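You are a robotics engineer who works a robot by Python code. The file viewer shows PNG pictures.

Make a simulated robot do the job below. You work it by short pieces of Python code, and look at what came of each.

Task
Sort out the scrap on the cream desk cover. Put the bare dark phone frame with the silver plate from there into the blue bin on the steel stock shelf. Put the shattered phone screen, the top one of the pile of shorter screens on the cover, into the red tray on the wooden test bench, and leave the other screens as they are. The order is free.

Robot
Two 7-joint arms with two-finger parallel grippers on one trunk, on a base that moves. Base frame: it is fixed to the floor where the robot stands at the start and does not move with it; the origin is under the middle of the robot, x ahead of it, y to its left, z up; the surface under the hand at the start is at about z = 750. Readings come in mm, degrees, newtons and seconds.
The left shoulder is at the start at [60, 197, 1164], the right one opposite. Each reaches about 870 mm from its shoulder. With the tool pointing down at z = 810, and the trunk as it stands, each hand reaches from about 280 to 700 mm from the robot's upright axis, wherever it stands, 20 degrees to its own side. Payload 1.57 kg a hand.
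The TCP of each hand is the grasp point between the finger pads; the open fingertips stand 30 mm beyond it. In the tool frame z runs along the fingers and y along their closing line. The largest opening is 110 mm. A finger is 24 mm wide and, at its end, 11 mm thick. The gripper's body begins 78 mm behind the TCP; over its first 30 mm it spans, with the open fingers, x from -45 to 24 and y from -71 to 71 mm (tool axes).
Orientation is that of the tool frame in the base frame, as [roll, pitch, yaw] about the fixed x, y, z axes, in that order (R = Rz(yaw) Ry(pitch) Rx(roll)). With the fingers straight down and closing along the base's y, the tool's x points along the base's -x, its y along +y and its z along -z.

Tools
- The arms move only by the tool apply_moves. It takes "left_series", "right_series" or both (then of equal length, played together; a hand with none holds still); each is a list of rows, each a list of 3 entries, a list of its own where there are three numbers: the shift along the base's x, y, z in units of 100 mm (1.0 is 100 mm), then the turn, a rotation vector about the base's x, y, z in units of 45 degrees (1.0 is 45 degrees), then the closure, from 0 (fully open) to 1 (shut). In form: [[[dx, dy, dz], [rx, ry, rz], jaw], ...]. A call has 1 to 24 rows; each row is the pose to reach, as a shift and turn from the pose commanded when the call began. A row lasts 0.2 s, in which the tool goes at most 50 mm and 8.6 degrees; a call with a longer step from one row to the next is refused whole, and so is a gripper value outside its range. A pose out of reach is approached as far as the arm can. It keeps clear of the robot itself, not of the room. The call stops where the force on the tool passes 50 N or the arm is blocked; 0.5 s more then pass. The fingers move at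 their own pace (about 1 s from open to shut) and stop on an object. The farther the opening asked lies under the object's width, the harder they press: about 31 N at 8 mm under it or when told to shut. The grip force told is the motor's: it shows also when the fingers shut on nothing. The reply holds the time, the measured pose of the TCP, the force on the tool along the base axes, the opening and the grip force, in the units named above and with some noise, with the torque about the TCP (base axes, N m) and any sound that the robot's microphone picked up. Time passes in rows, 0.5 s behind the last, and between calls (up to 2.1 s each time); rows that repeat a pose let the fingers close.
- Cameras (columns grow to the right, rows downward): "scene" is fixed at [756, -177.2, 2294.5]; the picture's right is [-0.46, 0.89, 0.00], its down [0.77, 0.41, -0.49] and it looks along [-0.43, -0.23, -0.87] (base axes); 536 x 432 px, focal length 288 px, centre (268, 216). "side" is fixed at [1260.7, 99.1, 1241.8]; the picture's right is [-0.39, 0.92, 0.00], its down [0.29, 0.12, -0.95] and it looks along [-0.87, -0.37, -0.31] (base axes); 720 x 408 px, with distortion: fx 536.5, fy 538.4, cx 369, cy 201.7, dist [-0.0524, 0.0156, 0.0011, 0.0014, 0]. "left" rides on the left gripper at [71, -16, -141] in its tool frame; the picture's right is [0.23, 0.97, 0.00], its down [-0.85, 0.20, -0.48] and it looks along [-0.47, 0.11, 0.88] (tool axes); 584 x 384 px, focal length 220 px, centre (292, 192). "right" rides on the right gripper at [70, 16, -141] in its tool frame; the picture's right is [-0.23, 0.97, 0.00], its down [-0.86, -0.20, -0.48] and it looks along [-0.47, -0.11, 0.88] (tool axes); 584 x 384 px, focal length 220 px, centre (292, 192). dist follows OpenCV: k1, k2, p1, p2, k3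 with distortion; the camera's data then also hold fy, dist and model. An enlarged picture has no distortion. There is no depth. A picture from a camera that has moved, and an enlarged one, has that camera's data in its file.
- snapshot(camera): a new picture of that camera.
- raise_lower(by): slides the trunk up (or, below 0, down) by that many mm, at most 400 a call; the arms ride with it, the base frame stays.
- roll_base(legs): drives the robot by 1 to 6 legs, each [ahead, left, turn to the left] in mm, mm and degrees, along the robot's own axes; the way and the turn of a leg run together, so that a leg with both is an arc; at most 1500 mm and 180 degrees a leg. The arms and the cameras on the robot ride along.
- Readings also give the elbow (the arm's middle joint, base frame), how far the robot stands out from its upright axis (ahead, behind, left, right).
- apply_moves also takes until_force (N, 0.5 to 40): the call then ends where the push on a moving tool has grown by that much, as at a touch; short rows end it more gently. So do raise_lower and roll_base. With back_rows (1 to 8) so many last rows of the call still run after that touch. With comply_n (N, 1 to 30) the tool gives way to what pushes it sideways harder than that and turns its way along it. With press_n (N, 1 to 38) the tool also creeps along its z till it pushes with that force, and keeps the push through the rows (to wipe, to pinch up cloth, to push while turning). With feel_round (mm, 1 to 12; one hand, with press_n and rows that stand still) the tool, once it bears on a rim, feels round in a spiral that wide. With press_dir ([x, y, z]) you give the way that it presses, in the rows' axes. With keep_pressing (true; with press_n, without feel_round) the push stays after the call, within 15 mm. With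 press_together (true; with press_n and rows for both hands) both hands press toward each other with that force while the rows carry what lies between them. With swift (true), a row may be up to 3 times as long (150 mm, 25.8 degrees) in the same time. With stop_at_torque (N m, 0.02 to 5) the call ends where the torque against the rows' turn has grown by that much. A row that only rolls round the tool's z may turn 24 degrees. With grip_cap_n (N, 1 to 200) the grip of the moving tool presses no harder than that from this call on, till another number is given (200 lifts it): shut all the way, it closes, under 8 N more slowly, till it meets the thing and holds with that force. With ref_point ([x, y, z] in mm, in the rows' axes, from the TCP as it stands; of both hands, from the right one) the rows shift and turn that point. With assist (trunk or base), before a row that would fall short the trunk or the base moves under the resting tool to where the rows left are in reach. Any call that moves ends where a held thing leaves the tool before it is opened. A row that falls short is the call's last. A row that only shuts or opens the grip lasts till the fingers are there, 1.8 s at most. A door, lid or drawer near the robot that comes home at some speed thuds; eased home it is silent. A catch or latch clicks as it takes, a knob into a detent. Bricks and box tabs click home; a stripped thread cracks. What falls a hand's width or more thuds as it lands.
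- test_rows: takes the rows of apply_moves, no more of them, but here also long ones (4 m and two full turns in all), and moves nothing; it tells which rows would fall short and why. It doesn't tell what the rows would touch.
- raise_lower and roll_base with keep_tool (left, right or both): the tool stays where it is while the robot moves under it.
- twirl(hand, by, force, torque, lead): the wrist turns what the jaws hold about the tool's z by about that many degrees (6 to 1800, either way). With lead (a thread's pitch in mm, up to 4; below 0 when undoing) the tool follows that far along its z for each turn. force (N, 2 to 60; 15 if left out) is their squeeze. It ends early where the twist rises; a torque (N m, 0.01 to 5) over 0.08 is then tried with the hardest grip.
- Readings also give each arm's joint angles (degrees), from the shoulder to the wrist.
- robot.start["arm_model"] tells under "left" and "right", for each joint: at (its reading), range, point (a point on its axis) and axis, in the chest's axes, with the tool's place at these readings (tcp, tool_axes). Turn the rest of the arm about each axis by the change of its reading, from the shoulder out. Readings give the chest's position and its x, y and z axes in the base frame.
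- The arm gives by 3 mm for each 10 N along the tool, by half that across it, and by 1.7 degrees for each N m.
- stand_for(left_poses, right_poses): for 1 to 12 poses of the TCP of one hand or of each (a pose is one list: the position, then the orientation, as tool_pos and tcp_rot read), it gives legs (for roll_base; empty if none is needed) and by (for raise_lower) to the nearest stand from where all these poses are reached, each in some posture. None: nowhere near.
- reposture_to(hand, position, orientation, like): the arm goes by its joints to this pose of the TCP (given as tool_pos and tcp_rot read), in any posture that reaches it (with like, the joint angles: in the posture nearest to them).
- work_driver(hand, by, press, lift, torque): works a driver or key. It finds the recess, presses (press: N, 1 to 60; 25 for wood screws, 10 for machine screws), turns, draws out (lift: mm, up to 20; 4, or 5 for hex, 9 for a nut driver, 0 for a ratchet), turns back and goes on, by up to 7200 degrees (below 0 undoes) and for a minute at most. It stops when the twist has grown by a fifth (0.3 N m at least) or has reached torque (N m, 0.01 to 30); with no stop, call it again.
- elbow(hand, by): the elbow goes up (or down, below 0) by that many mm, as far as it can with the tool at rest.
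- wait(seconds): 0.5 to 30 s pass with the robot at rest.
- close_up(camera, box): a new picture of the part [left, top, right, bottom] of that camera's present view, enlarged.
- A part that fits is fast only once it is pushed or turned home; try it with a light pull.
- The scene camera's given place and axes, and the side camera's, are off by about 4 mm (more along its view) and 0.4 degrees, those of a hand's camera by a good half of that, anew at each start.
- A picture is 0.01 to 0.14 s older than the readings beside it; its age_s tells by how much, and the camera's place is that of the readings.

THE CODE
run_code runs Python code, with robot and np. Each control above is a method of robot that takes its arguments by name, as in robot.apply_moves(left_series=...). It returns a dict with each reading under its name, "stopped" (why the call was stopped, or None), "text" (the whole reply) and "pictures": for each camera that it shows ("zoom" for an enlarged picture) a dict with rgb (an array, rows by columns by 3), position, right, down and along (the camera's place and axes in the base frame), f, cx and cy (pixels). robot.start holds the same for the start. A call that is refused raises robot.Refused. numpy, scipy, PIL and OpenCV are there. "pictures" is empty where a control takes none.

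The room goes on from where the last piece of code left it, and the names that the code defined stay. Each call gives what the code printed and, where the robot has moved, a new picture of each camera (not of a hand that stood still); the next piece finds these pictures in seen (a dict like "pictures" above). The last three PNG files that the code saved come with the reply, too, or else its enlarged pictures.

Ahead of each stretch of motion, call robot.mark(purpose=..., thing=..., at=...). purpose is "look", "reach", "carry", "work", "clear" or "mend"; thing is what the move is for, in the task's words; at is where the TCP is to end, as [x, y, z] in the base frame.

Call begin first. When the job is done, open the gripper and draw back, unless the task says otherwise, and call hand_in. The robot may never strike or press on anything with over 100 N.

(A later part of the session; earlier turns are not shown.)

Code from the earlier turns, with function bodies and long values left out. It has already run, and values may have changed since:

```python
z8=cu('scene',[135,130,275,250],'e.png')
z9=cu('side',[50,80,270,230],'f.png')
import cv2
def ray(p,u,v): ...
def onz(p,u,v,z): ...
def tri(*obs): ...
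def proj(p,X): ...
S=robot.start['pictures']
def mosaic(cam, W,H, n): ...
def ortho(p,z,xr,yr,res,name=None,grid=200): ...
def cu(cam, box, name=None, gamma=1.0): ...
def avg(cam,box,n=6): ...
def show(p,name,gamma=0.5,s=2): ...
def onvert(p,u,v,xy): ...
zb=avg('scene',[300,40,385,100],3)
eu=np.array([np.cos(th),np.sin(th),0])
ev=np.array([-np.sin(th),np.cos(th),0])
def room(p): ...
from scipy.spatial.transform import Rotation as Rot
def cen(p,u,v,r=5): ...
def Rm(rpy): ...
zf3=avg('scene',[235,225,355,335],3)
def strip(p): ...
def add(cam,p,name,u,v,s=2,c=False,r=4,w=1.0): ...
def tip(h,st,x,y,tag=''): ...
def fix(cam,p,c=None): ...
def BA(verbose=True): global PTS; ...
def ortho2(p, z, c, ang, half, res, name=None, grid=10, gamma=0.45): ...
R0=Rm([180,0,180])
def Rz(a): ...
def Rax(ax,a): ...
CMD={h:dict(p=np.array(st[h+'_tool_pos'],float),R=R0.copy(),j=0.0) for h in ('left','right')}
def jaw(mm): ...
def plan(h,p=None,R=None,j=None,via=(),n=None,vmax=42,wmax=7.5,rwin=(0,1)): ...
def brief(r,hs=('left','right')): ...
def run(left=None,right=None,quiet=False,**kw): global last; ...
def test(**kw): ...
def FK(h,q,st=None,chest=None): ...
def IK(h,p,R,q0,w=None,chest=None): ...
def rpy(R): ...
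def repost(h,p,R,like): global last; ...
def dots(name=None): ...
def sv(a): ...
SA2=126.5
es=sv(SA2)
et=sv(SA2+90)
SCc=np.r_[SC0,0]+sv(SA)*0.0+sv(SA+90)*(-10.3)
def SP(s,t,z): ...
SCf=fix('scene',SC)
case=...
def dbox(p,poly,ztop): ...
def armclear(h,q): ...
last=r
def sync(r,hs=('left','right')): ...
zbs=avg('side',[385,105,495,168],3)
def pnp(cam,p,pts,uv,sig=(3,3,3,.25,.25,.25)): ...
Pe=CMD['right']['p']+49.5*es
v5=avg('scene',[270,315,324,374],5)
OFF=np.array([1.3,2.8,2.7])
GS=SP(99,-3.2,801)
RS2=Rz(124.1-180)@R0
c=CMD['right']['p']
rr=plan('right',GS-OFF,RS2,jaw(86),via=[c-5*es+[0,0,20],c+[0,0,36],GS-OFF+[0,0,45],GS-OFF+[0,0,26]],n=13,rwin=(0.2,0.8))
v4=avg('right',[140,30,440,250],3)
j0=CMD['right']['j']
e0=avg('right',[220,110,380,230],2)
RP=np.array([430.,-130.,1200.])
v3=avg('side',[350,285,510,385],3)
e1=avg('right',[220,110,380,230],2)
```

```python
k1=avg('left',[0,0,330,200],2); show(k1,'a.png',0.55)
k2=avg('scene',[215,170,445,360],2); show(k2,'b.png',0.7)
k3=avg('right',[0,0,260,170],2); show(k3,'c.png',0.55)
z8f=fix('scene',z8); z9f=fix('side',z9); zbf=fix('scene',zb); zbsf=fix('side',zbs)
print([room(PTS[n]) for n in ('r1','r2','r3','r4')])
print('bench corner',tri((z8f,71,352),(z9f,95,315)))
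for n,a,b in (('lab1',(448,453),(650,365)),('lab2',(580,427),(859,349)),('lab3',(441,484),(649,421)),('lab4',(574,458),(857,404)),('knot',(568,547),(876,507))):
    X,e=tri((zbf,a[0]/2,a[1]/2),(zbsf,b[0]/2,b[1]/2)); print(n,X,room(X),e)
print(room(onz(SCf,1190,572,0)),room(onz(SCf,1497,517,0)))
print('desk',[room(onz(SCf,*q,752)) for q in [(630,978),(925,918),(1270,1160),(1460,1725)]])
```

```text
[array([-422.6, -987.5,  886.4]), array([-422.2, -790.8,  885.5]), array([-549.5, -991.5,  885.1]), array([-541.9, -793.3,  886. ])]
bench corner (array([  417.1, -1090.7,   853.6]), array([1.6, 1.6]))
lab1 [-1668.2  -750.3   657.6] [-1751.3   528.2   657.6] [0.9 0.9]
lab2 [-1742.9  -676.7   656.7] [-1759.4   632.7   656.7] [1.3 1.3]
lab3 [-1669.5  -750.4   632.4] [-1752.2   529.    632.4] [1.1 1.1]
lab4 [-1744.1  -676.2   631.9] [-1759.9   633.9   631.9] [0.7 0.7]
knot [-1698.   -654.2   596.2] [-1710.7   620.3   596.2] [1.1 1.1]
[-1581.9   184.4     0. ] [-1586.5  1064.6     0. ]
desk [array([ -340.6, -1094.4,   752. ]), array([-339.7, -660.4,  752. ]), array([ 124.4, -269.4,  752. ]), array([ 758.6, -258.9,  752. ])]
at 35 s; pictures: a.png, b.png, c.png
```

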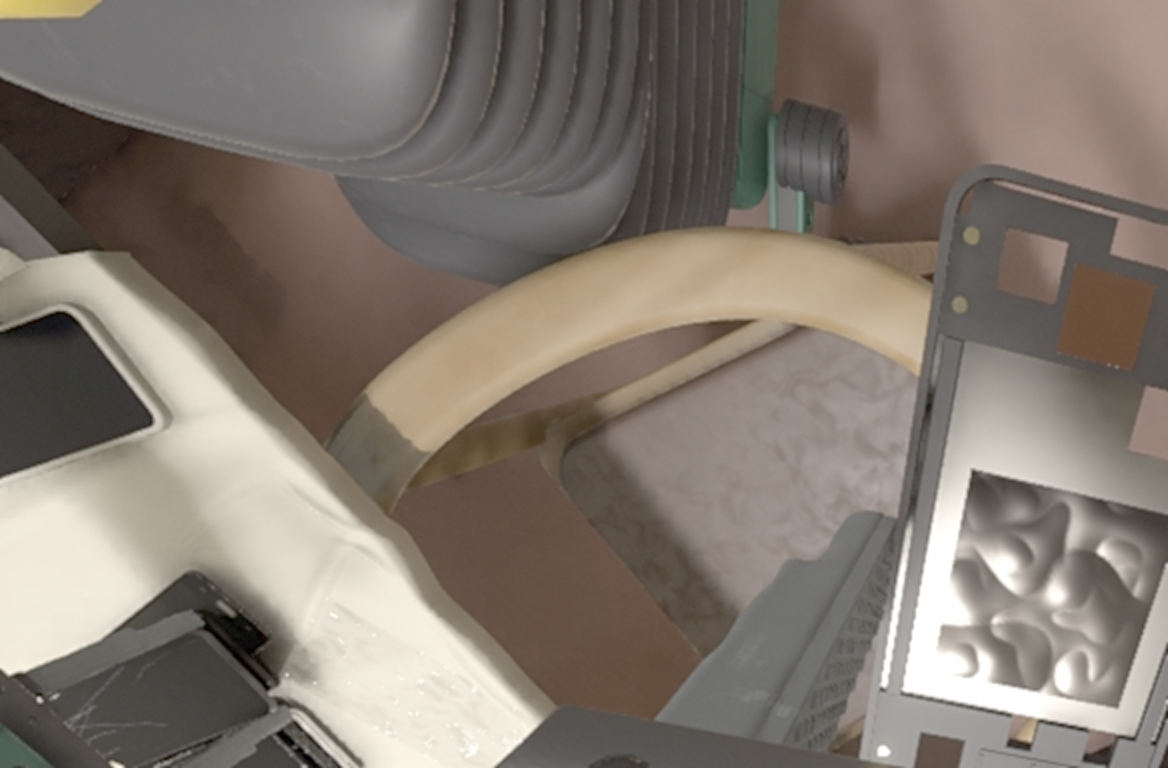

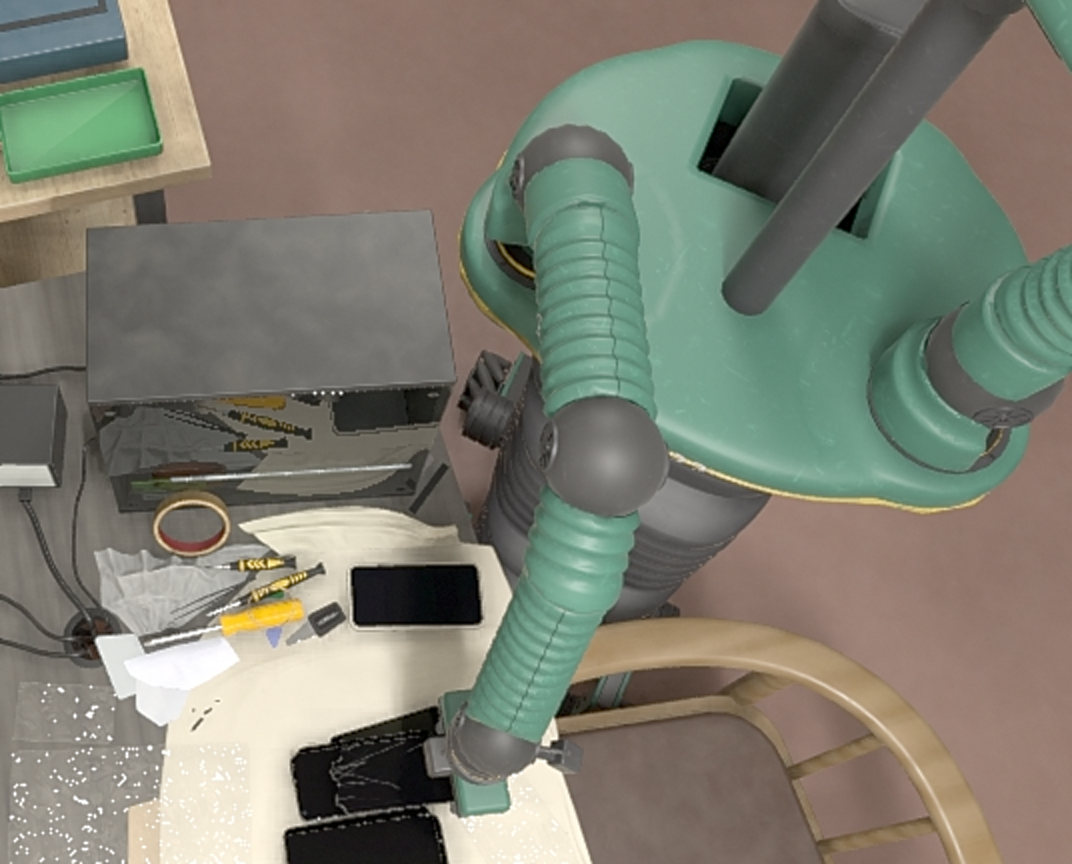

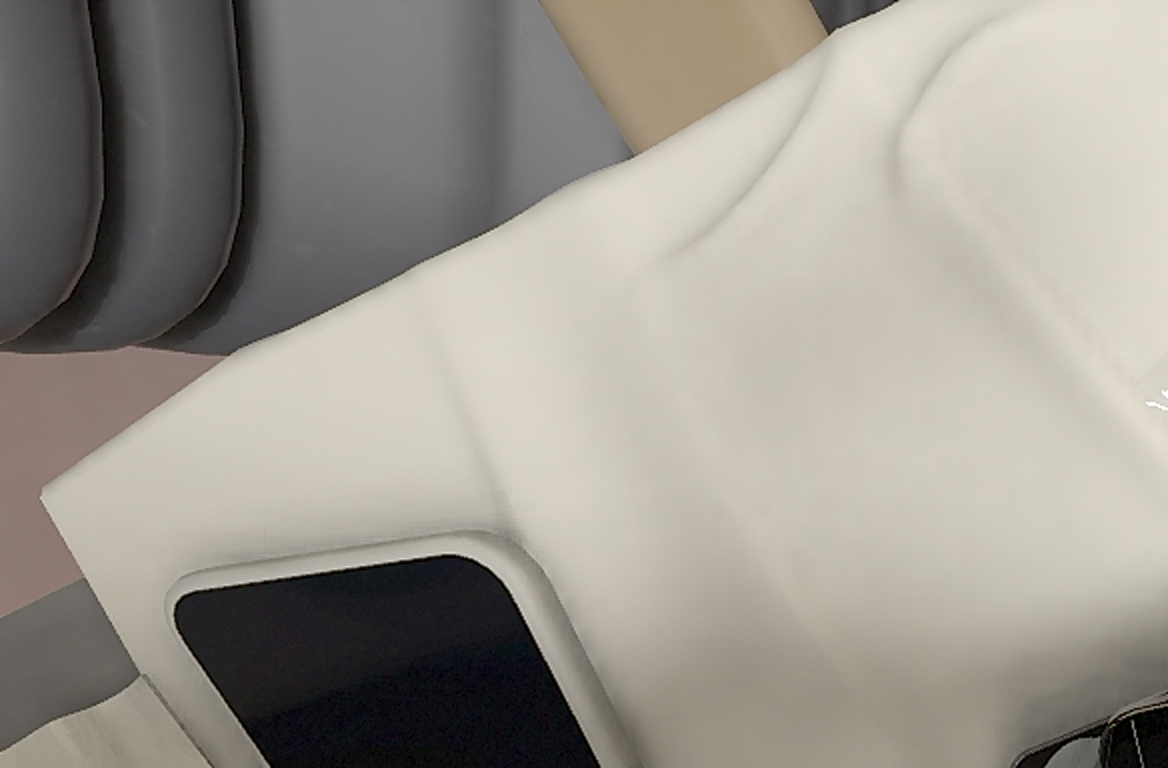

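```python
k1f=fix('left',k1); k2f=fix('scene',k2)
print('chair foot',onz(k1f,850/2,243/2,0))
print('left wheel',onz(k1f,848/2,150/2,80),onz(k1f,780/2,150/2,80), tri((k1f,838/2,200/2),(k2f,678/2,612/2)))
print('FL wheel',[onz(k2f,u/2,v/2,60) for u,v in ((575,712),(620,700),(600,690))])
print('right wheels',[onz(k2f,u/2,v/2,80) for u,v in ((462,435),(460,400),(480,352),(500,447))])
print('FR', onz(fix('scene',zf3),697/2,457/2,100))
print('bench leg',[room(onz(k2f,165/2,195/2,z)) for z in (800,600,400)])
print('lever',tri((z8f,202,57),(fix('side',S['side']),179,69)), tri((z8f,216,79),(fix('side',S['side']),183,77)))
print('bench',[room(onz(SCf,*q,853)) for q in [(600,913),(1033,825),(870,210)]])
ortho(k2f,60.,(-500,600),(-600,700),1.25,'a.png',100) if False else None
k2f['rgb']=k2f['rgb'].astype(np.uint8); k1f['rgb']=(255*(k1f['rgb']/255)**0.6).astype(np.uint8)
ortho(k2f,60.,(-500,600),(-600,700),1.25,'a.png',100); ortho(k1f,30.,(-500,600),(-600,700),1.25,'b.png',100);
```

```text
chair foot [185.8 179.9   0. ]
left wheel [ 80.8 180.7  80. ] [100.6  96.9  80. ] (array([116.2, 208.3, 332.7]), array([30.1, 30.1]))
FL wheel [array([228.7, 144.8,  60. ]), array([177.3, 202.8,  60. ]), array([177.9, 168.7,  60. ])]
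right wheels [array([-108.3, -202.2,   80. ]), array([-167.1, -231.4,   80. ]), array([-269.9, -236.1,   80. ]), array([-119.3, -134.1,   80. ])]
FR [  23.7 -133.6  100. ]
bench leg [array([-401.4, -540.5,  800. ]), array([-515.9, -528.6,  600. ]), array([-630.4, -516.7,  400. ])]
lever (array([   -2.5, -1061.1,  1125.6]), array([2.9, 2.9])) (array([   10.6, -1034.7,  1103.9]), array([1.2, 1.2]))
bench [array([ -398.4, -1100.3,   853. ]), array([-401.9, -478.8,  853. ]), array([-1950.6,  -491.7,   853. ])]
at 35 s; pictures: a.png, b.png
```

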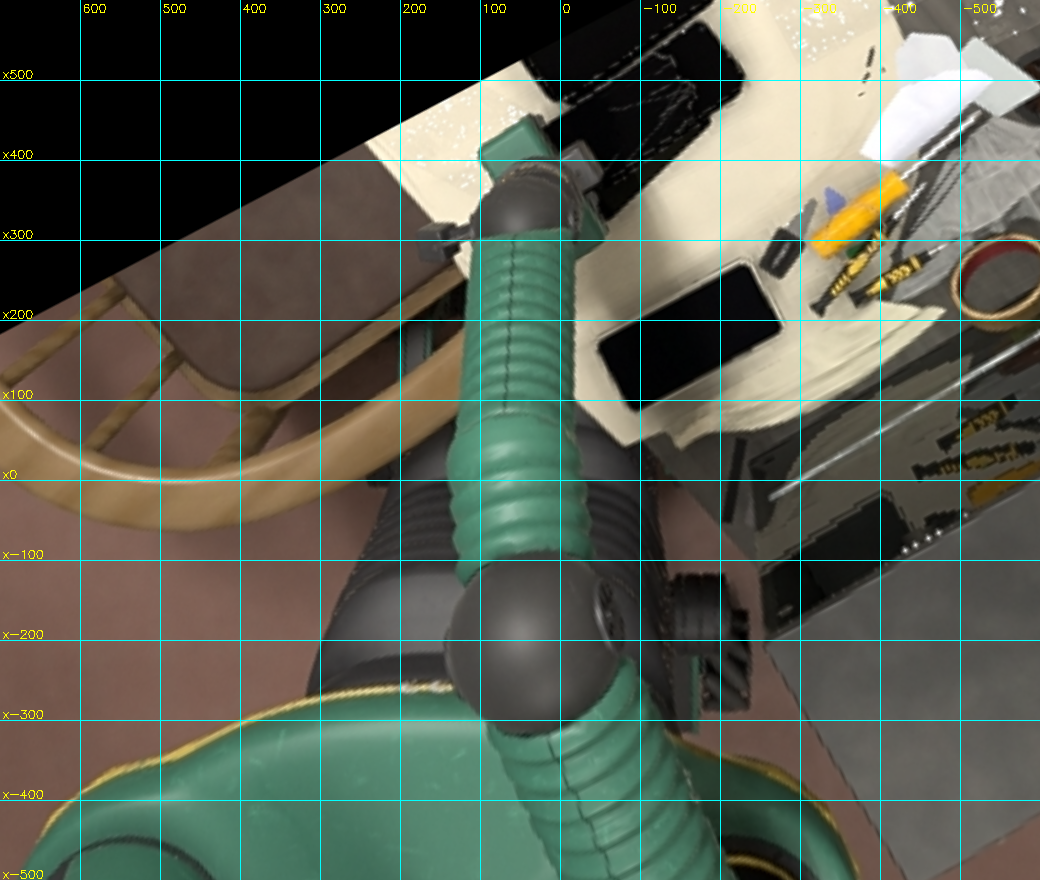

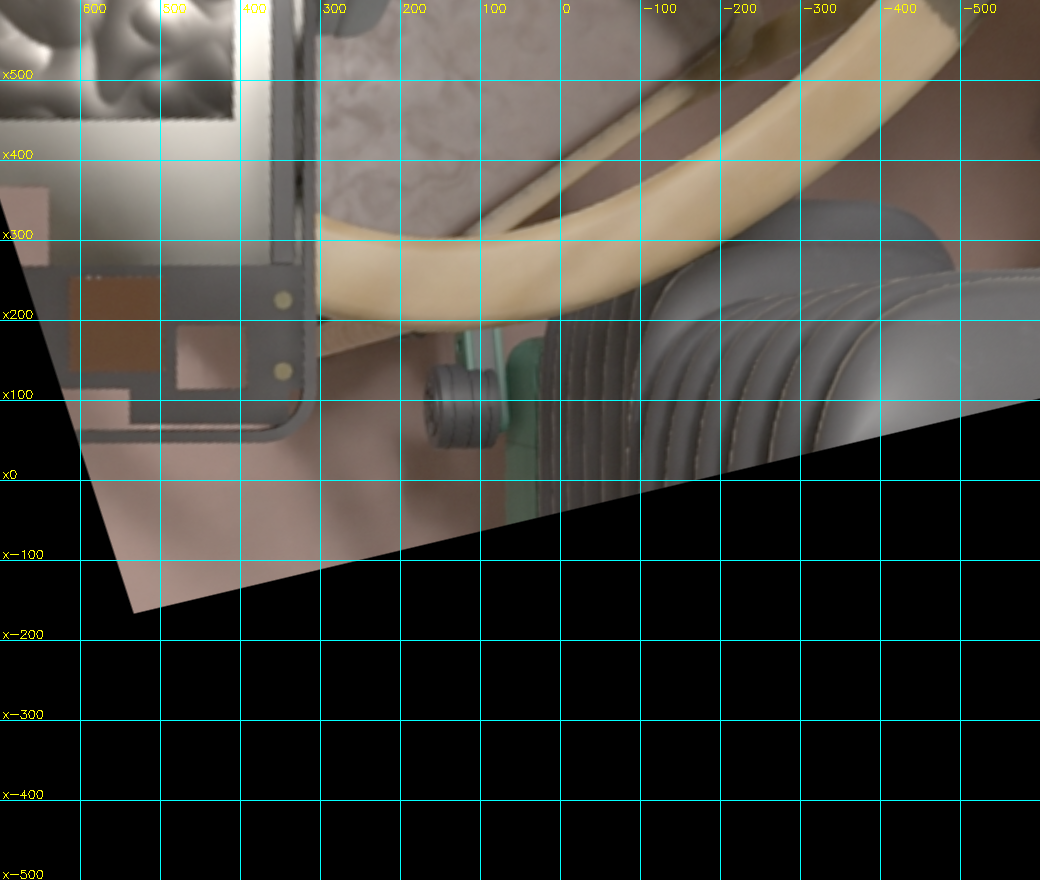

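```python
def unroom(u,v,z=None):
    p=u*eu+v*ev
    return p[:2] if z is None else p+[0,0,z]
def rect(u0,u1,v0,v1): return np.array([unroom(u,v) for u,v in ((u0,v0),(u1,v0),(u1,v1),(u0,v1))])
OB={'desk':(rect(-342,1200,-1100,-265),755),'bench':(rect(-1955,-398,-1100,-480),890),'case':(case[:,:2],1120),
    'press':(rect(-790,-590,-810,-490),960),'lever':(rect(-730,-640,-830,-740),1135),'shelf':(rect(-1990,-1580,175,1070),1900),'bin':(rect(-1950,-1680,-320,-50),320),'chair':(rect(235,850,-450,230),760)}
def edge(poly,n=8):
    poly=np.array(poly,float); return np.vstack([a+(b-a)*t for a,b in zip(poly,np.roll(poly,-1,0)) for t in np.arange(n)/n])
def box2(x0,x1,y0,y1): return edge([(x0,y0),(x1,y0),(x1,y1),(x0,y1)])
def parts(zc,hands):
    return {'base':(box2(-315,315,-240,240),0),'chest':(edge([(170,0),(140,260),(60,300),(-150,250),(-325,80),(-325,-80),(-150,-250),(60,-300),(140,-260)],3),zc-175),**hands}
def clear(pose,PT):
    x,y,h=pose; R=Rz(h)[:2,:2]; out=[]
    for pn,(pts,zl) in PT.items():
        Wp=pts@R.T+[x,y]
        for on,(poly,zt) in OB.items():
            if zl>zt+30: continue
            out.append((round(min(-cv2.pointPolygonTest(poly.astype(np.float32),(float(a),float(b)),True) for a,b in Wp)),pn,on))
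            # obstacle corners against the part
            out.append((round(min(-cv2.pointPolygonTest(Wp.astype(np.float32),(float(a),float(b)),True) for a,b in poly)),pn,on))
    return sorted(out)
TC=np.mean([PTS[n] for n in ('r1','r2','r3','r4')],0); TA=130.0
TT=TC+55*sv(TA); print(TC,TT)
PT=parts(1232,{'left':(box2(110,295,385,515),1100)})
for h in (0,10,20,30,41):
    best=None
    for x in range(-560,-300,10):
        for y in range(-620,-380,10):
            sh=np.array([x,y])+Rz(h)[:2,:2]@[60,-197]; d=np.linalg.norm(sh-TT[:2])
            if best and d>best[0]: continue
            if clear((x,y,h),PT)[0][0]>=45: best=(d,x,y)
    print(h,best)
```

```text
[ 219.1 -989.8  885.7] [ 183.7 -947.7  885.7]
0 (np.float64(647.7495986622449), -450, -450)
10 (np.float64(610.5575453553412), -450, -480)
20 (np.float64(569.6920879045093), -440, -510)
30 (np.float64(529.8197996590573), -430, -550)
41 (np.float64(477.3749658915036), -410, -610)
at 35 s; pictures: none, as the robot has not moved
```

```python
def Vm(t):
    t=np.radians(t)
    return np.eye(2) if abs(t)<1e-6 else np.array([[np.sin(t),-(1-np.cos(t))],[1-np.cos(t),np.sin(t)]])/t
def leg_to(a,b):
    d=Rz(-a[2])[:2,:2]@(np.array(b[:2])-a[:2]); t=b[2]-a[2]; return [float(x) for x in np.linalg.solve(Vm(t),d)]+[float(t)]
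def along(a,leg,s): return np.r_[np.array(a[:2])+Rz(a[2])[:2,:2]@Vm(leg[2]*s)@(np.array(leg[:2])*s),a[2]+leg[2]*s]
A0=np.array(last['robot x, y, heading']); L1=[-430.,0.,0.]; A1=along(A0,L1,1); A2=np.array([-440.,-520.,22.]); L2=leg_to(A1,A2); print(L2)
for s in np.linspace(0,1,6): print(along(A1,L2,s),clear(along(A1,L2,s),PT)[:2])
RP=np.array([470.,-260.,1205.])
robot.mark(purpose='carry',thing='shattered phone screen',at=TT.tolist())
c=CMD['right']['p']
rr=plan('right',RP,Rz(108-180)@R0,via=[[512,-90,1130]],vmax=38)
print(len(rr),test(right=rr))
print([round(min(dbox(c+100*np.array(x[0])+Rot.from_rotvec(np.radians(45*np.array(x[1]))).as_matrix()@CMD['right']['R']@np.array(k),case,1120) for k in ([0,60,30],[0,-60,30],[-135,-35,24],[-135,35,24],[95,20,-125]))) for x in rr])
r=run(right=rr)
```

```text
[-109.49813964997661, -518.0470124963872, 22.2]
[-430.5    6.1   -0.2] [(164, 'base', 'chair'), (164, 'base', 'chair')]
[-448.7  -98.2    4.2] [(104, 'base', 'desk'), (115, 'base', 'desk')]
[-458.8 -203.6    8.7] [(41, 'base', 'desk'), (41, 'base', 'desk')]
[-460.7 -309.4   13.1] [(26, 'base', 'desk'), (31, 'base', 'desk')]
[-454.5 -415.1   17.6] [(35, 'base', 'desk'), (35, 'base', 'desk')]
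[-440. -520.   22.] [(47, 'base', 'bench'), (51, 'base', 'desk')]
17 every row is in reach
[251, 250, 248, 245, 241, 235, 229, 220, 210, 199, 184, 168, 150, 136, 126, 120, 118]
t 39.1 stopped None
  right [469.8, -259.0, 1206.1] [-179.9, -0.1, 108.4] F [0.0, -0.4, 0.7] gap 66.6 grip 30.6 J [-11.2, 15.2, -23.9, 96.1, 6.6, 70.1, 57.5] elb [175.1, -189.5, 1524.4]
  right joints allow a turn about the tool's z of: [120.0, -240.0]
  trunk travel left (down, up): [-728.0, 262.0]
  robot x, y, heading: [-0.5, 4.6, -0.2]
  stands out: [531.0, 325.0, 506.0, 307.0]
  chest position: [1.5, 0.2, 1230.5]
  stops so far: 2
at 39 s; pictures: scene, right, side
```

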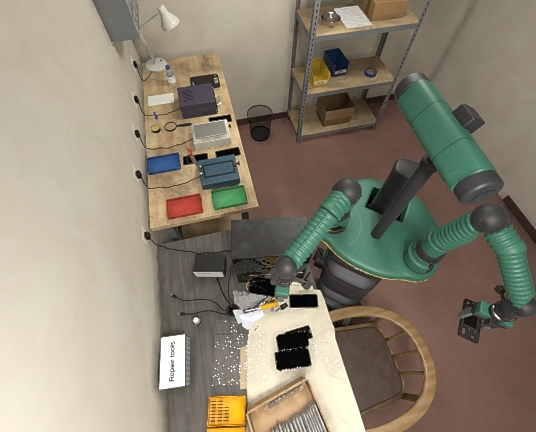

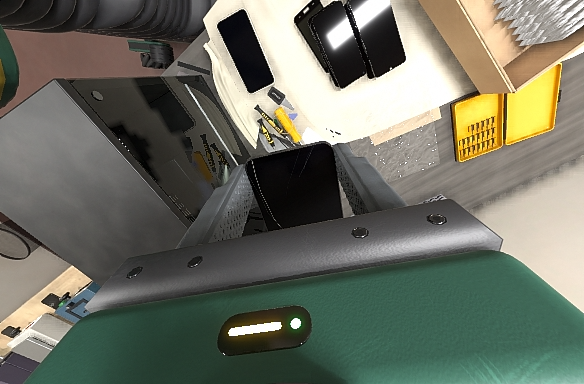

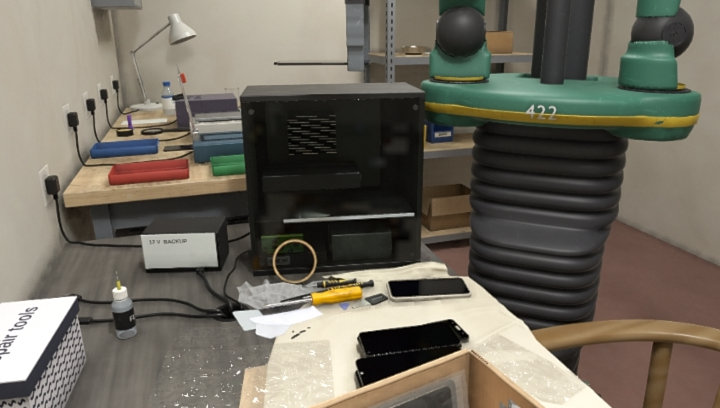

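```python
k4=avg('right',[60,0,220,100],2); show(k4,'a.png',0.55)
print(onz(fix('right',seen['right']),176,58,75))
def roll(legs,**kw):
    global last
    a=np.array(last['robot x, y, heading']); r=robot.roll_base(legs=legs,**kw); last=r; sync(r); brief(r); return r
r=roll([[-480.,0.,0.]])
k5=avg('right',[0,0,400,260],2); show(k5,'b.png',0.55)
k6=avg('scene',[215,120,445,310],2); show(k6,'c.png',0.7)
```

```text
[-114.9 -184.8   75. ]
t 42.1 stopped None
  left [-268.3, 451.4, 1129.0] [180.0, -0.1, 179.6] F [-0.3, 0.2, -1.1] gap 73.8 grip 31.3 J [110.1, -1.2, 50.4, 130.3, 1.1, 50.3, -60.7] elb [-399.9, 219.7, 1542.3]
  right [-12.4, -259.3, 1205.1] [-179.8, -0.1, 108.1] F [0.5, 0.2, 0.1] gap 66.6 grip 30.7 J [-11.2, 15.4, -23.9, 96.0, 6.6, 70.1, 57.5] elb [-309.2, -188.6, 1521.2]
  trunk travel left (down, up): [-727.0, 263.0]
  robot x, y, heading: [-481.9, 1.4, -0.3]
  stands out: [533.0, 321.0, 506.0, 306.0]
  chest position: [-480.2, 2.1, 1231.4]
  stops so far: 2
at 42 s; pictures: scene, right, left, side, a.png, b.png, c.png
```

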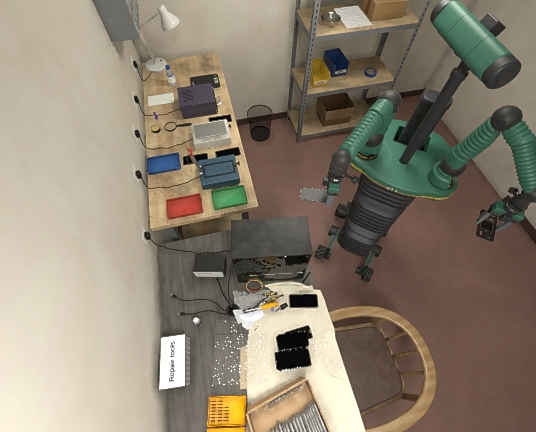

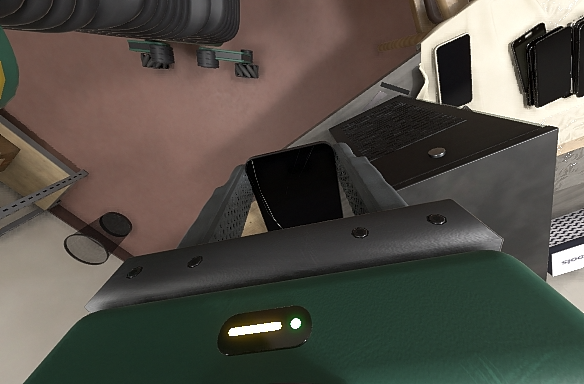

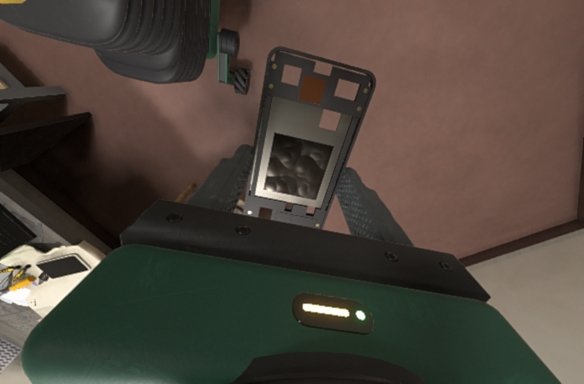

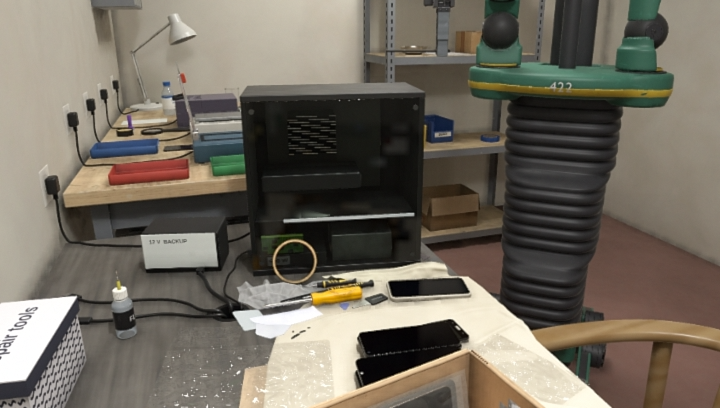

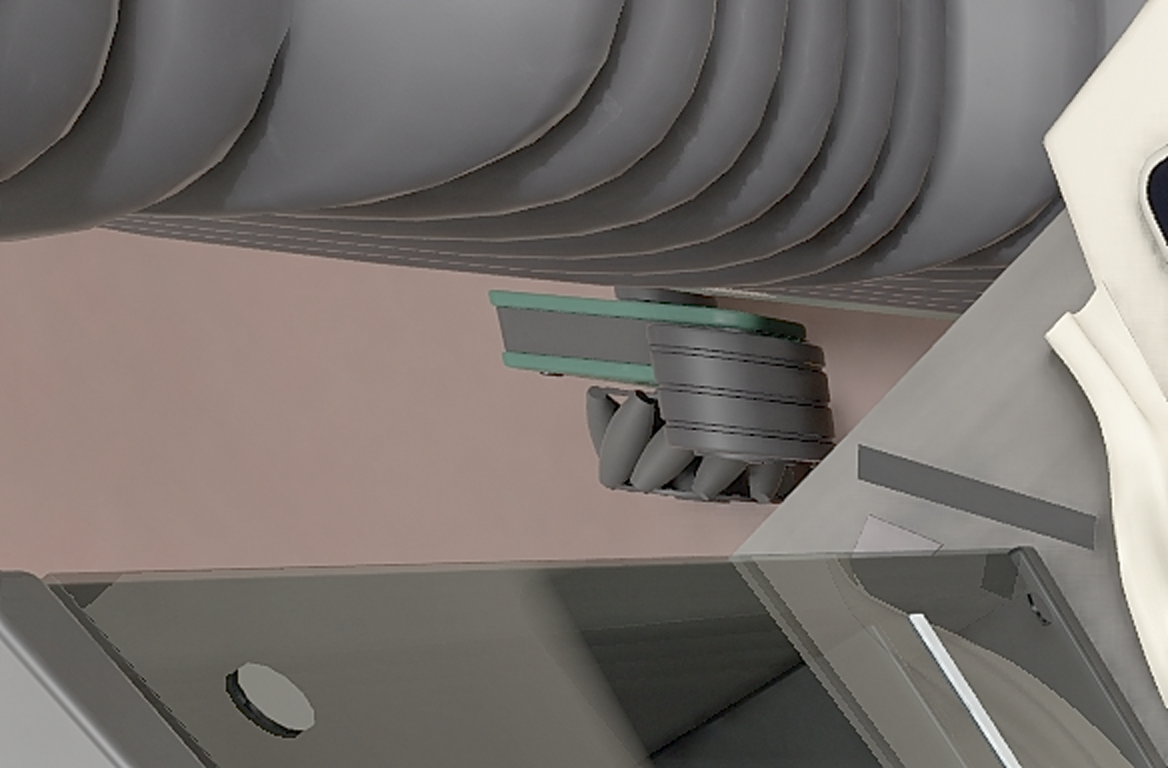

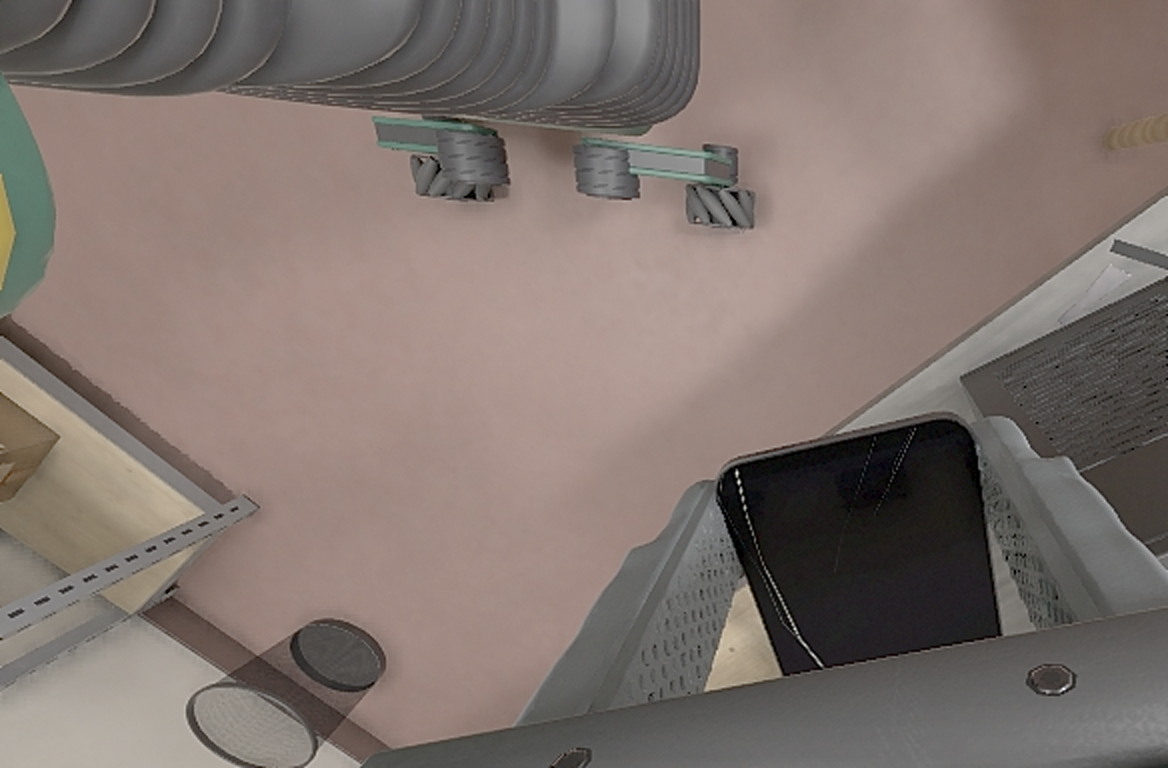

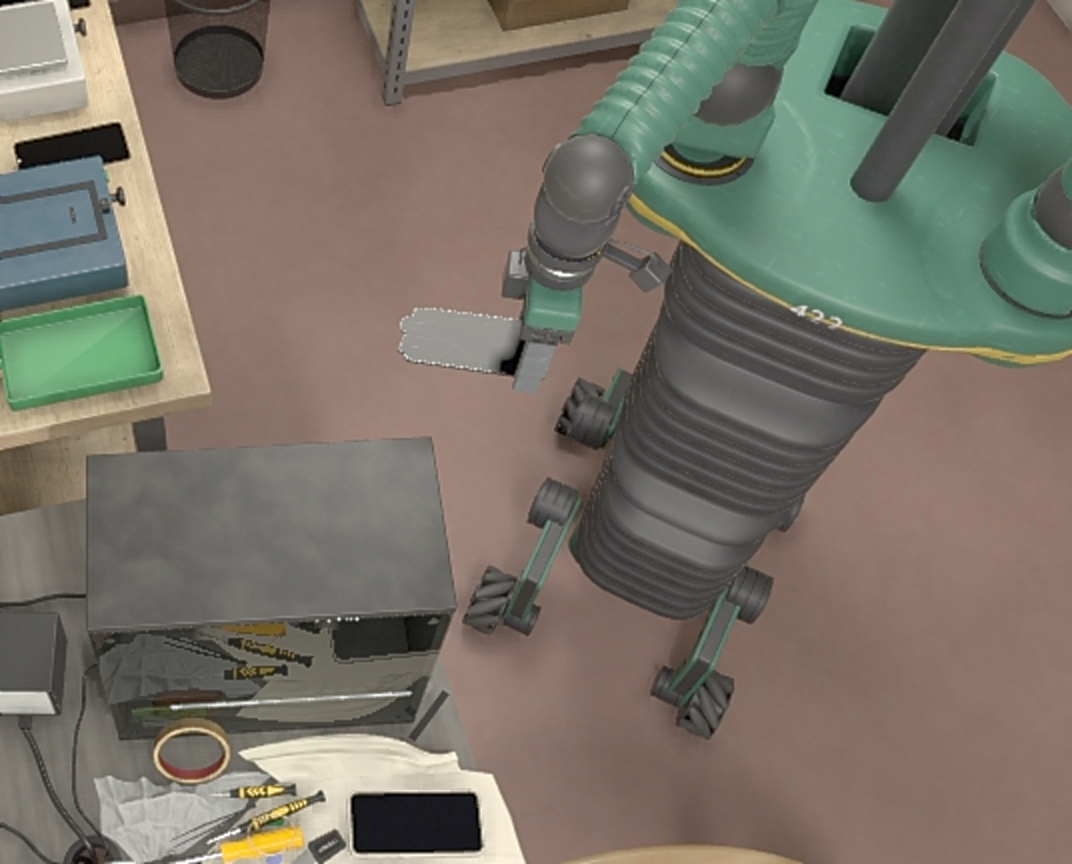

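```python
A1=np.array(last['robot x, y, heading'])
k5f=fix('right',k5); k6f=fix('scene',k6)
print('FR wheel',onz(k5f,754/2,226/2,62)[:2]-A1[:2],onz(k5f,756/2,192/2,62)[:2]-A1[:2],onz(k5f,687/2,222/2,62)[:2]-A1[:2], 'RR',onz(k5f,415/2,195/2,62)[:2]-A1[:2],onz(k5f,375/2,145/2,120)[:2]-A1[:2])
print('scene',onz(k6f,464/2,622/2,62)[:2]-A1[:2],onz(k6f,710/2,738/2,62)[:2]-A1[:2])
k7=avg('left',[0,40,260,210],2); show(k7,'a.png',0.5); k7f=fix('left',k7)
L=fix('left',seen['left']); print('desk panel foot',room(onz(L,92,113,0)),'bench leg',room(onz(L,67,92,0)))
print('shelf foot',room(onz(k5f,257/2,507/2,0)))
```

```text
FR wheel [ 288.  -233.8] [ 290.6 -181.1] [ 170. -238.] RR [-300.  -238.5] [-313.  -170.5]
scene [ 294.4 -231. ] [291.3 231.9]
desk panel foot [-309.9 -503.1    0. ] bench leg [-442.2 -528.9    0. ]
shelf foot [-1597.4   185.3     0. ]
at 42 s; pictures: a.png
```

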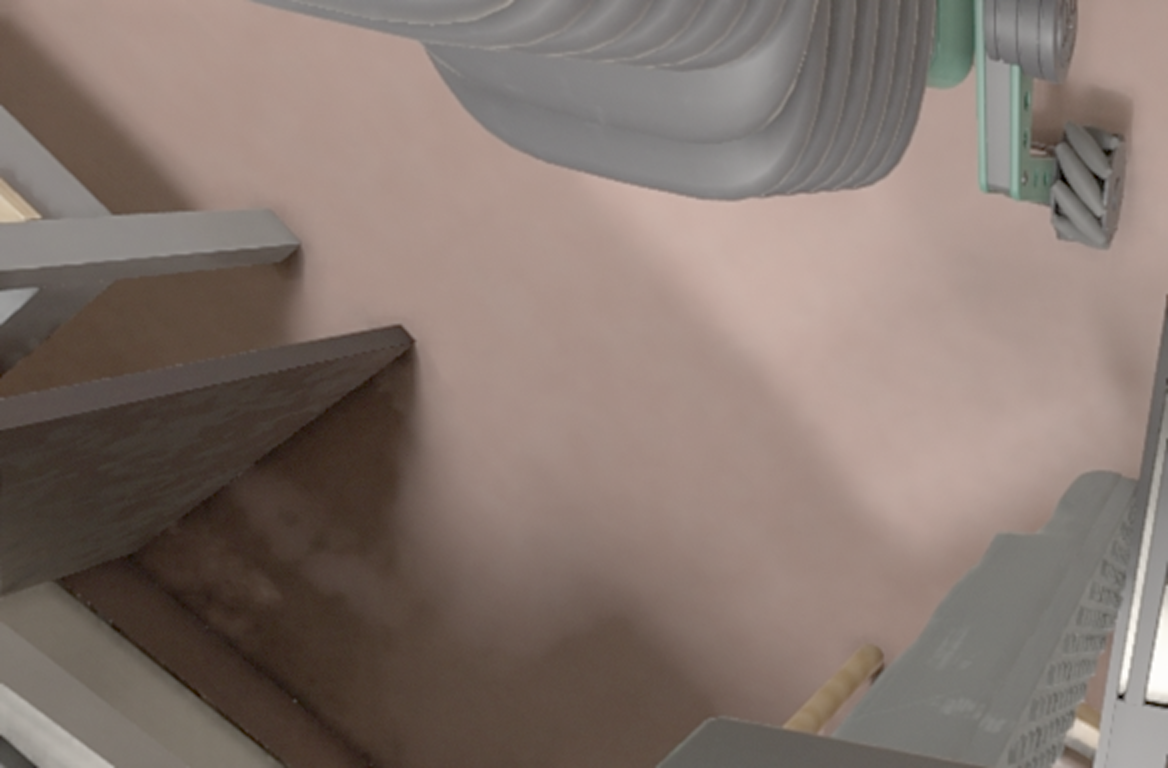

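```python
OB['desk']=(rect(-342,1200,-1100,-500),755)
A2=np.array([-370.,-458.,A1[2]]); L2=leg_to(A1,A2); print(L2)
r=roll([L2])
t1=avg('scene',[155,180,225,232],3); show(t1,'a.png',0.8)
t2=avg('side',[95,135,205,200],3); show(t2,'b.png',0.8)
```

```text
[114.3038678866412, -458.80779830573204, 0.0]
t 45.6 stopped None
  left [-158.3, -13.0, 1129.6] [179.8, 0.0, -179.9] F [0.3, 0.4, -0.6] gap 73.8 grip 30.9 J [110.2, -1.3, 50.3, 130.4, 1.3, 50.3, -60.9] elb [-286.7, -243.4, 1541.8]
  right [106.2, -719.8, 1206.9] [-179.9, -0.1, 108.7] F [-0.8, 0.8, -0.8] gap 66.6 grip 31.1 J [-11.2, 15.3, -23.9, 96.1, 6.6, 70.1, 57.5] elb [-191.3, -652.3, 1524.3]
  trunk travel left (down, up): [-727.0, 263.0]
  robot x, y, heading: [-367.4, -460.0, 0.3]
  stands out: [531.0, 331.0, 505.0, 307.0]
  chest position: [-364.5, -463.5, 1230.3]
  stops so far: 2
at 46 s; pictures: scene, right, left, side, a.png, b.png
```

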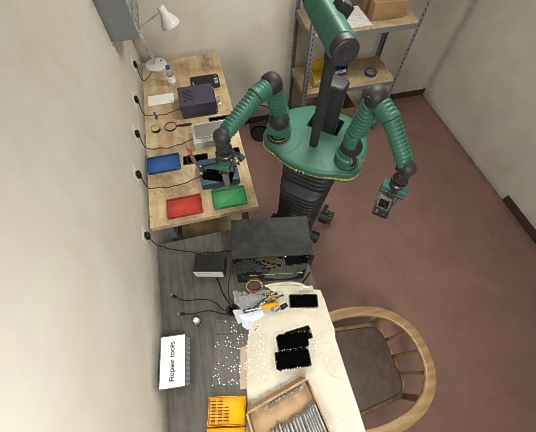

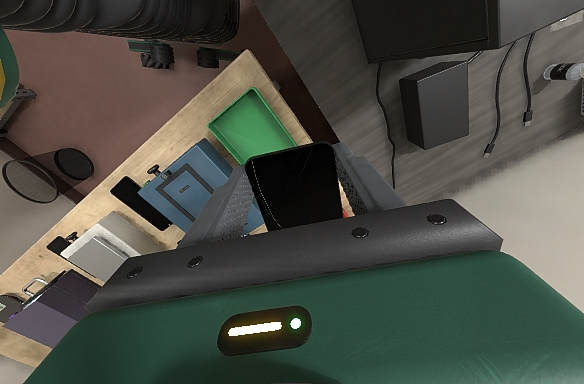

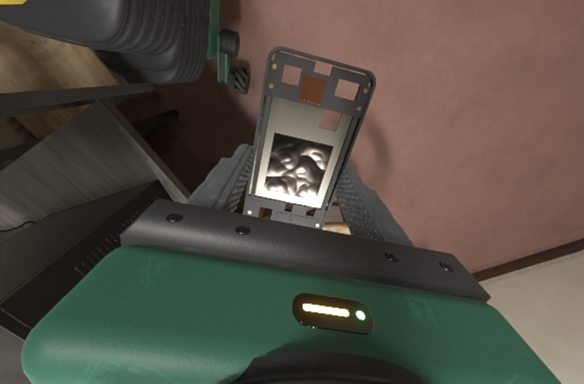

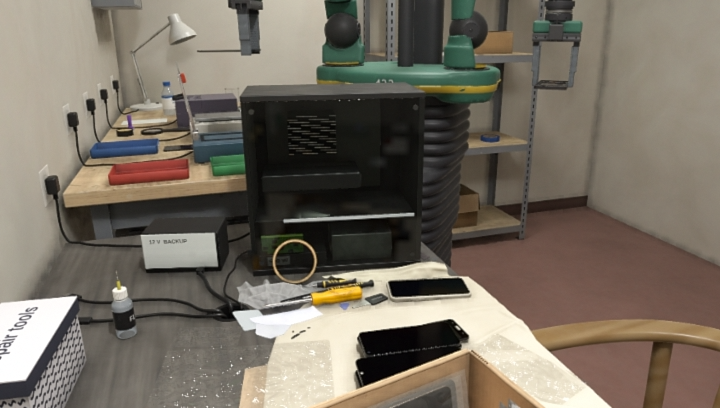

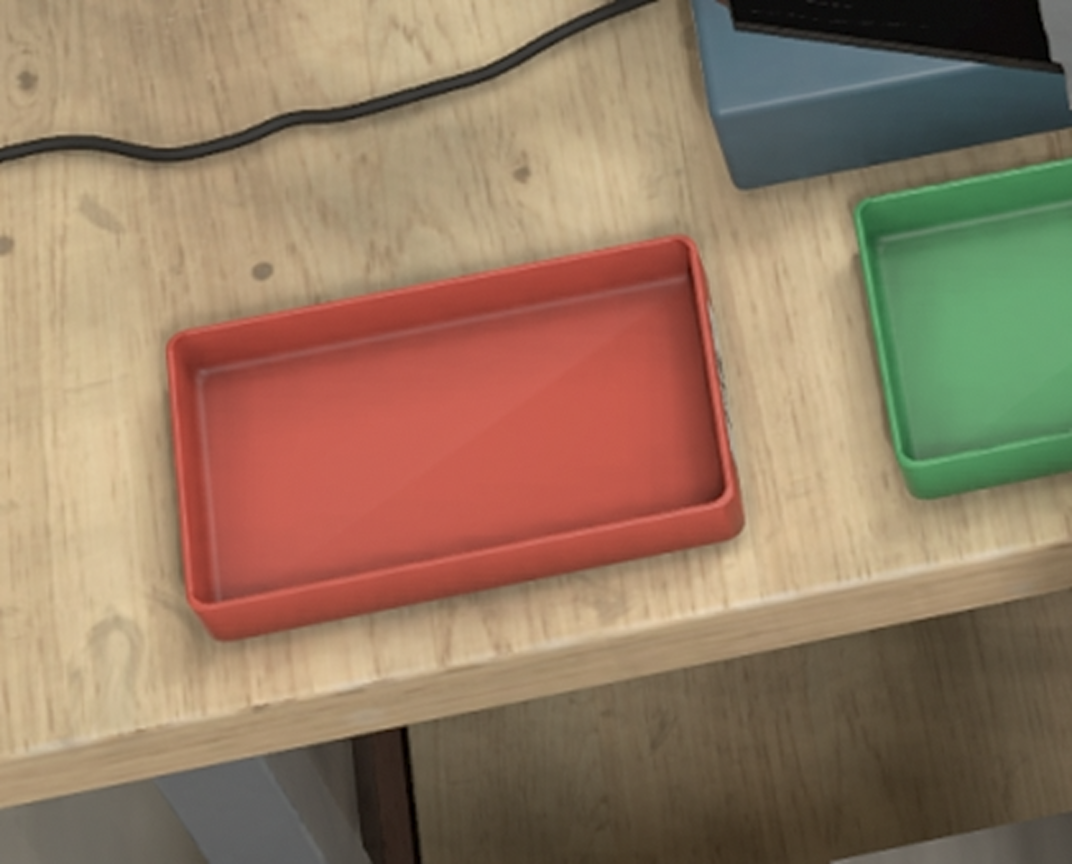

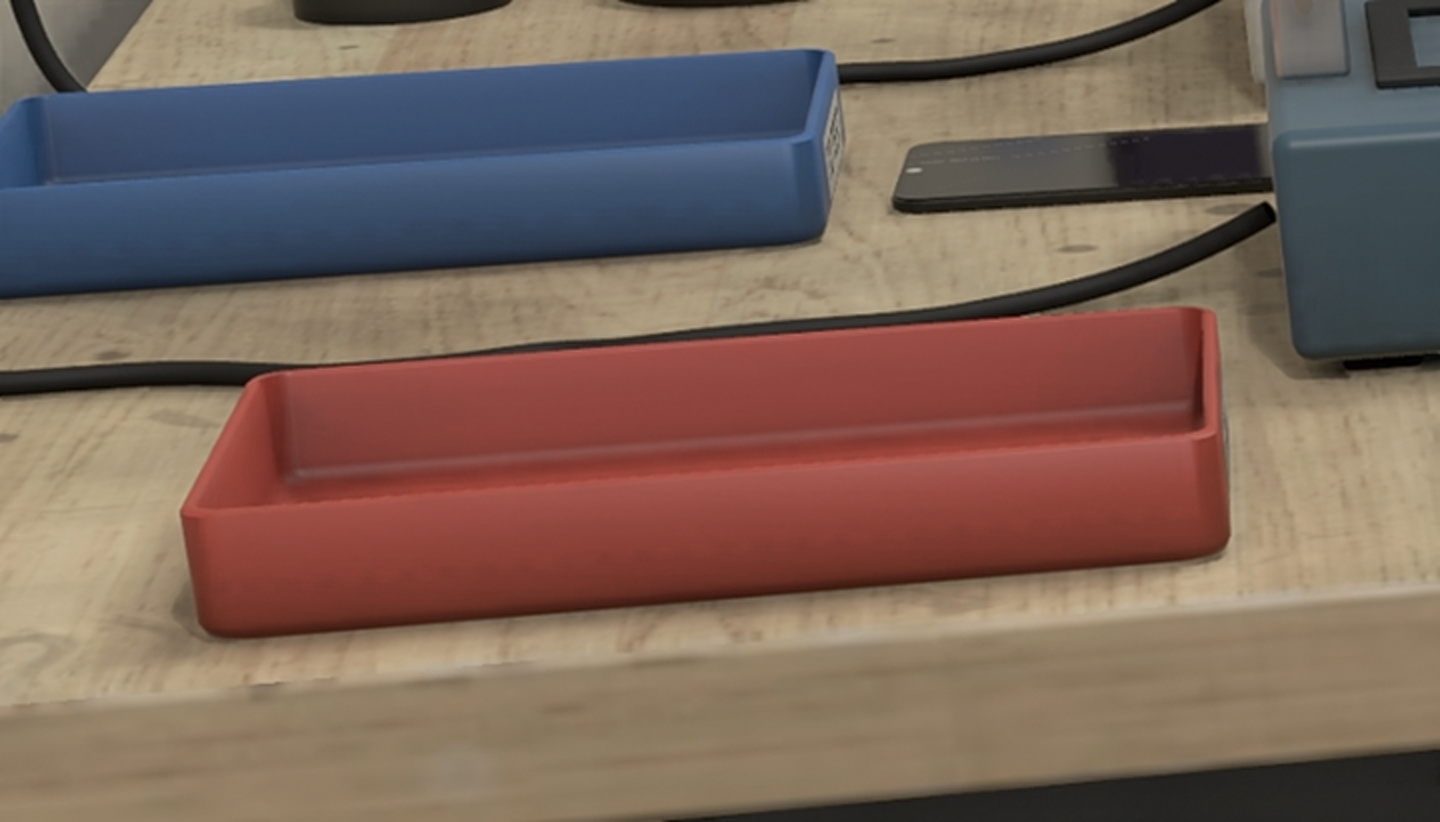

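```python
t1f=fix('scene',t1); t2f=fix('side',t2)
Cn=np.array([onz(t1f,u/2,v/2,886) for u,v in ((165,333),(692,233),(738,495),(191,609))]); print(Cn,np.linalg.norm(Cn-np.roll(Cn,1,0),axis=1))
TC=Cn.mean(0); d=Cn[1]+Cn[2]-Cn[0]-Cn[3]; TA=np.degrees(np.arctan2(d[1],d[0])); print(TC,TA)
print('rim',tri((t1f,732/2,490/2),(t2f,1215/2,434/2)),'floor',tri((t1f,203/2,378/2),(t2f,298/2,482/2)),'foot',tri((t1f,222/2,640/2),(t2f,212/2,637/2)))
ea=sv(TA); RT=Rax(np.cross(ea,[0,0,1]),2.5)@Rz(TA-180)@R0
TT=np.r_[(TC+55*ea)[:2],888.]
robot.mark(purpose='carry',thing='shattered phone screen',at=TT.tolist())
rr=plan('right',TT+[0,0,45],RT,via=[TT+[0,0,230]],rwin=(0,0.8),vmax=38)
print(len(rr),test(right=rr), test(right=plan('right',TT-[0,0,6],RT,via=[TT+[0,0,230]])))
```

```text
[[  239.  -1109.7   886. ]
 [  108.   -959.6   886. ]
 [  196.7  -878.6   886. ]
 [  330.3 -1027.7   886. ]] [122.7 199.2 120.1 200.2]
[ 218.5 -993.9  886. ] 131.4914418292456
rim (array([ 195.2, -881.5,  885.2]), array([0.7, 0.7])) floor (array([  239.7, -1098.5,   863.4]), array([0.9, 0.9])) foot (array([  327.8, -1024.9,   860.5]), array([0.1, 0.1]))
14 every row is in reach every row is in reach
at 46 s; pictures: scene, side
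```

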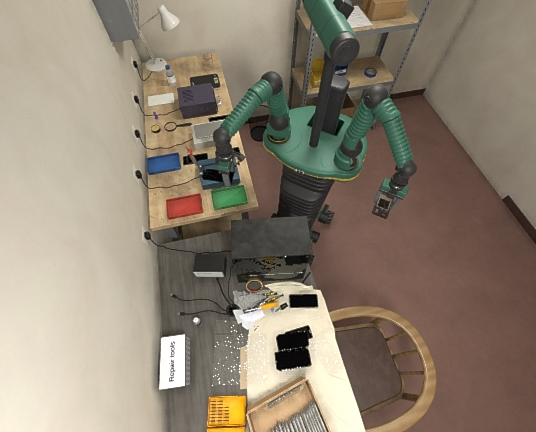

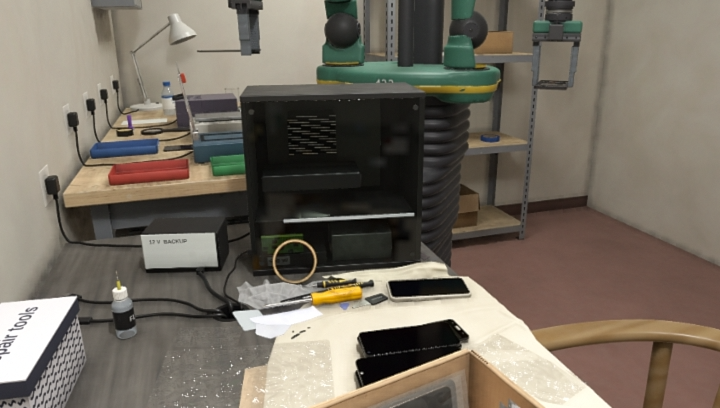

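```python
r=run(right=rr)
t1=avg('scene',[150,170,230,232],3); show(t1,'a.png',0.8)
t2=avg('side',[95,130,205,195],3); show(t2,'b.png',0.8)
t3=avg('right',[130,20,450,250],2)
ortho2(fix('right',t3),886,TC,TA,(150,100),0.3,'c.png',gamma=0.7)
p=np.array(r['right_tool_pos']); print((p-TC)@ea,(p-TC)@sv(TA+90))
```

```text
t 48.8 stopped None
  right [180.1, -952.9, 931.4] [180.0, -2.5, 131.6] F [0.3, 0.2, -1.1] gap 66.6 grip 30.5 J [24.5, 67.7, -15.4, 57.5, 17.6, 59.1, 8.5] elb [-33.9, -787.7, 1319.7]
  right joints allow a turn about the tool's z of: [180.0, -200.0]
  trunk travel left (down, up): [-727.0, 263.0]
  robot x, y, heading: [-367.4, -459.6, 0.3]
  stands out: [605.0, 331.0, 505.0, 555.0]
  chest position: [-363.5, -463.2, 1232.3]
  stops so far: 2
56.13286610656818 1.6166291251651137
at 49 s; pictures: scene, right, side, a.png, b.png, c.png
```

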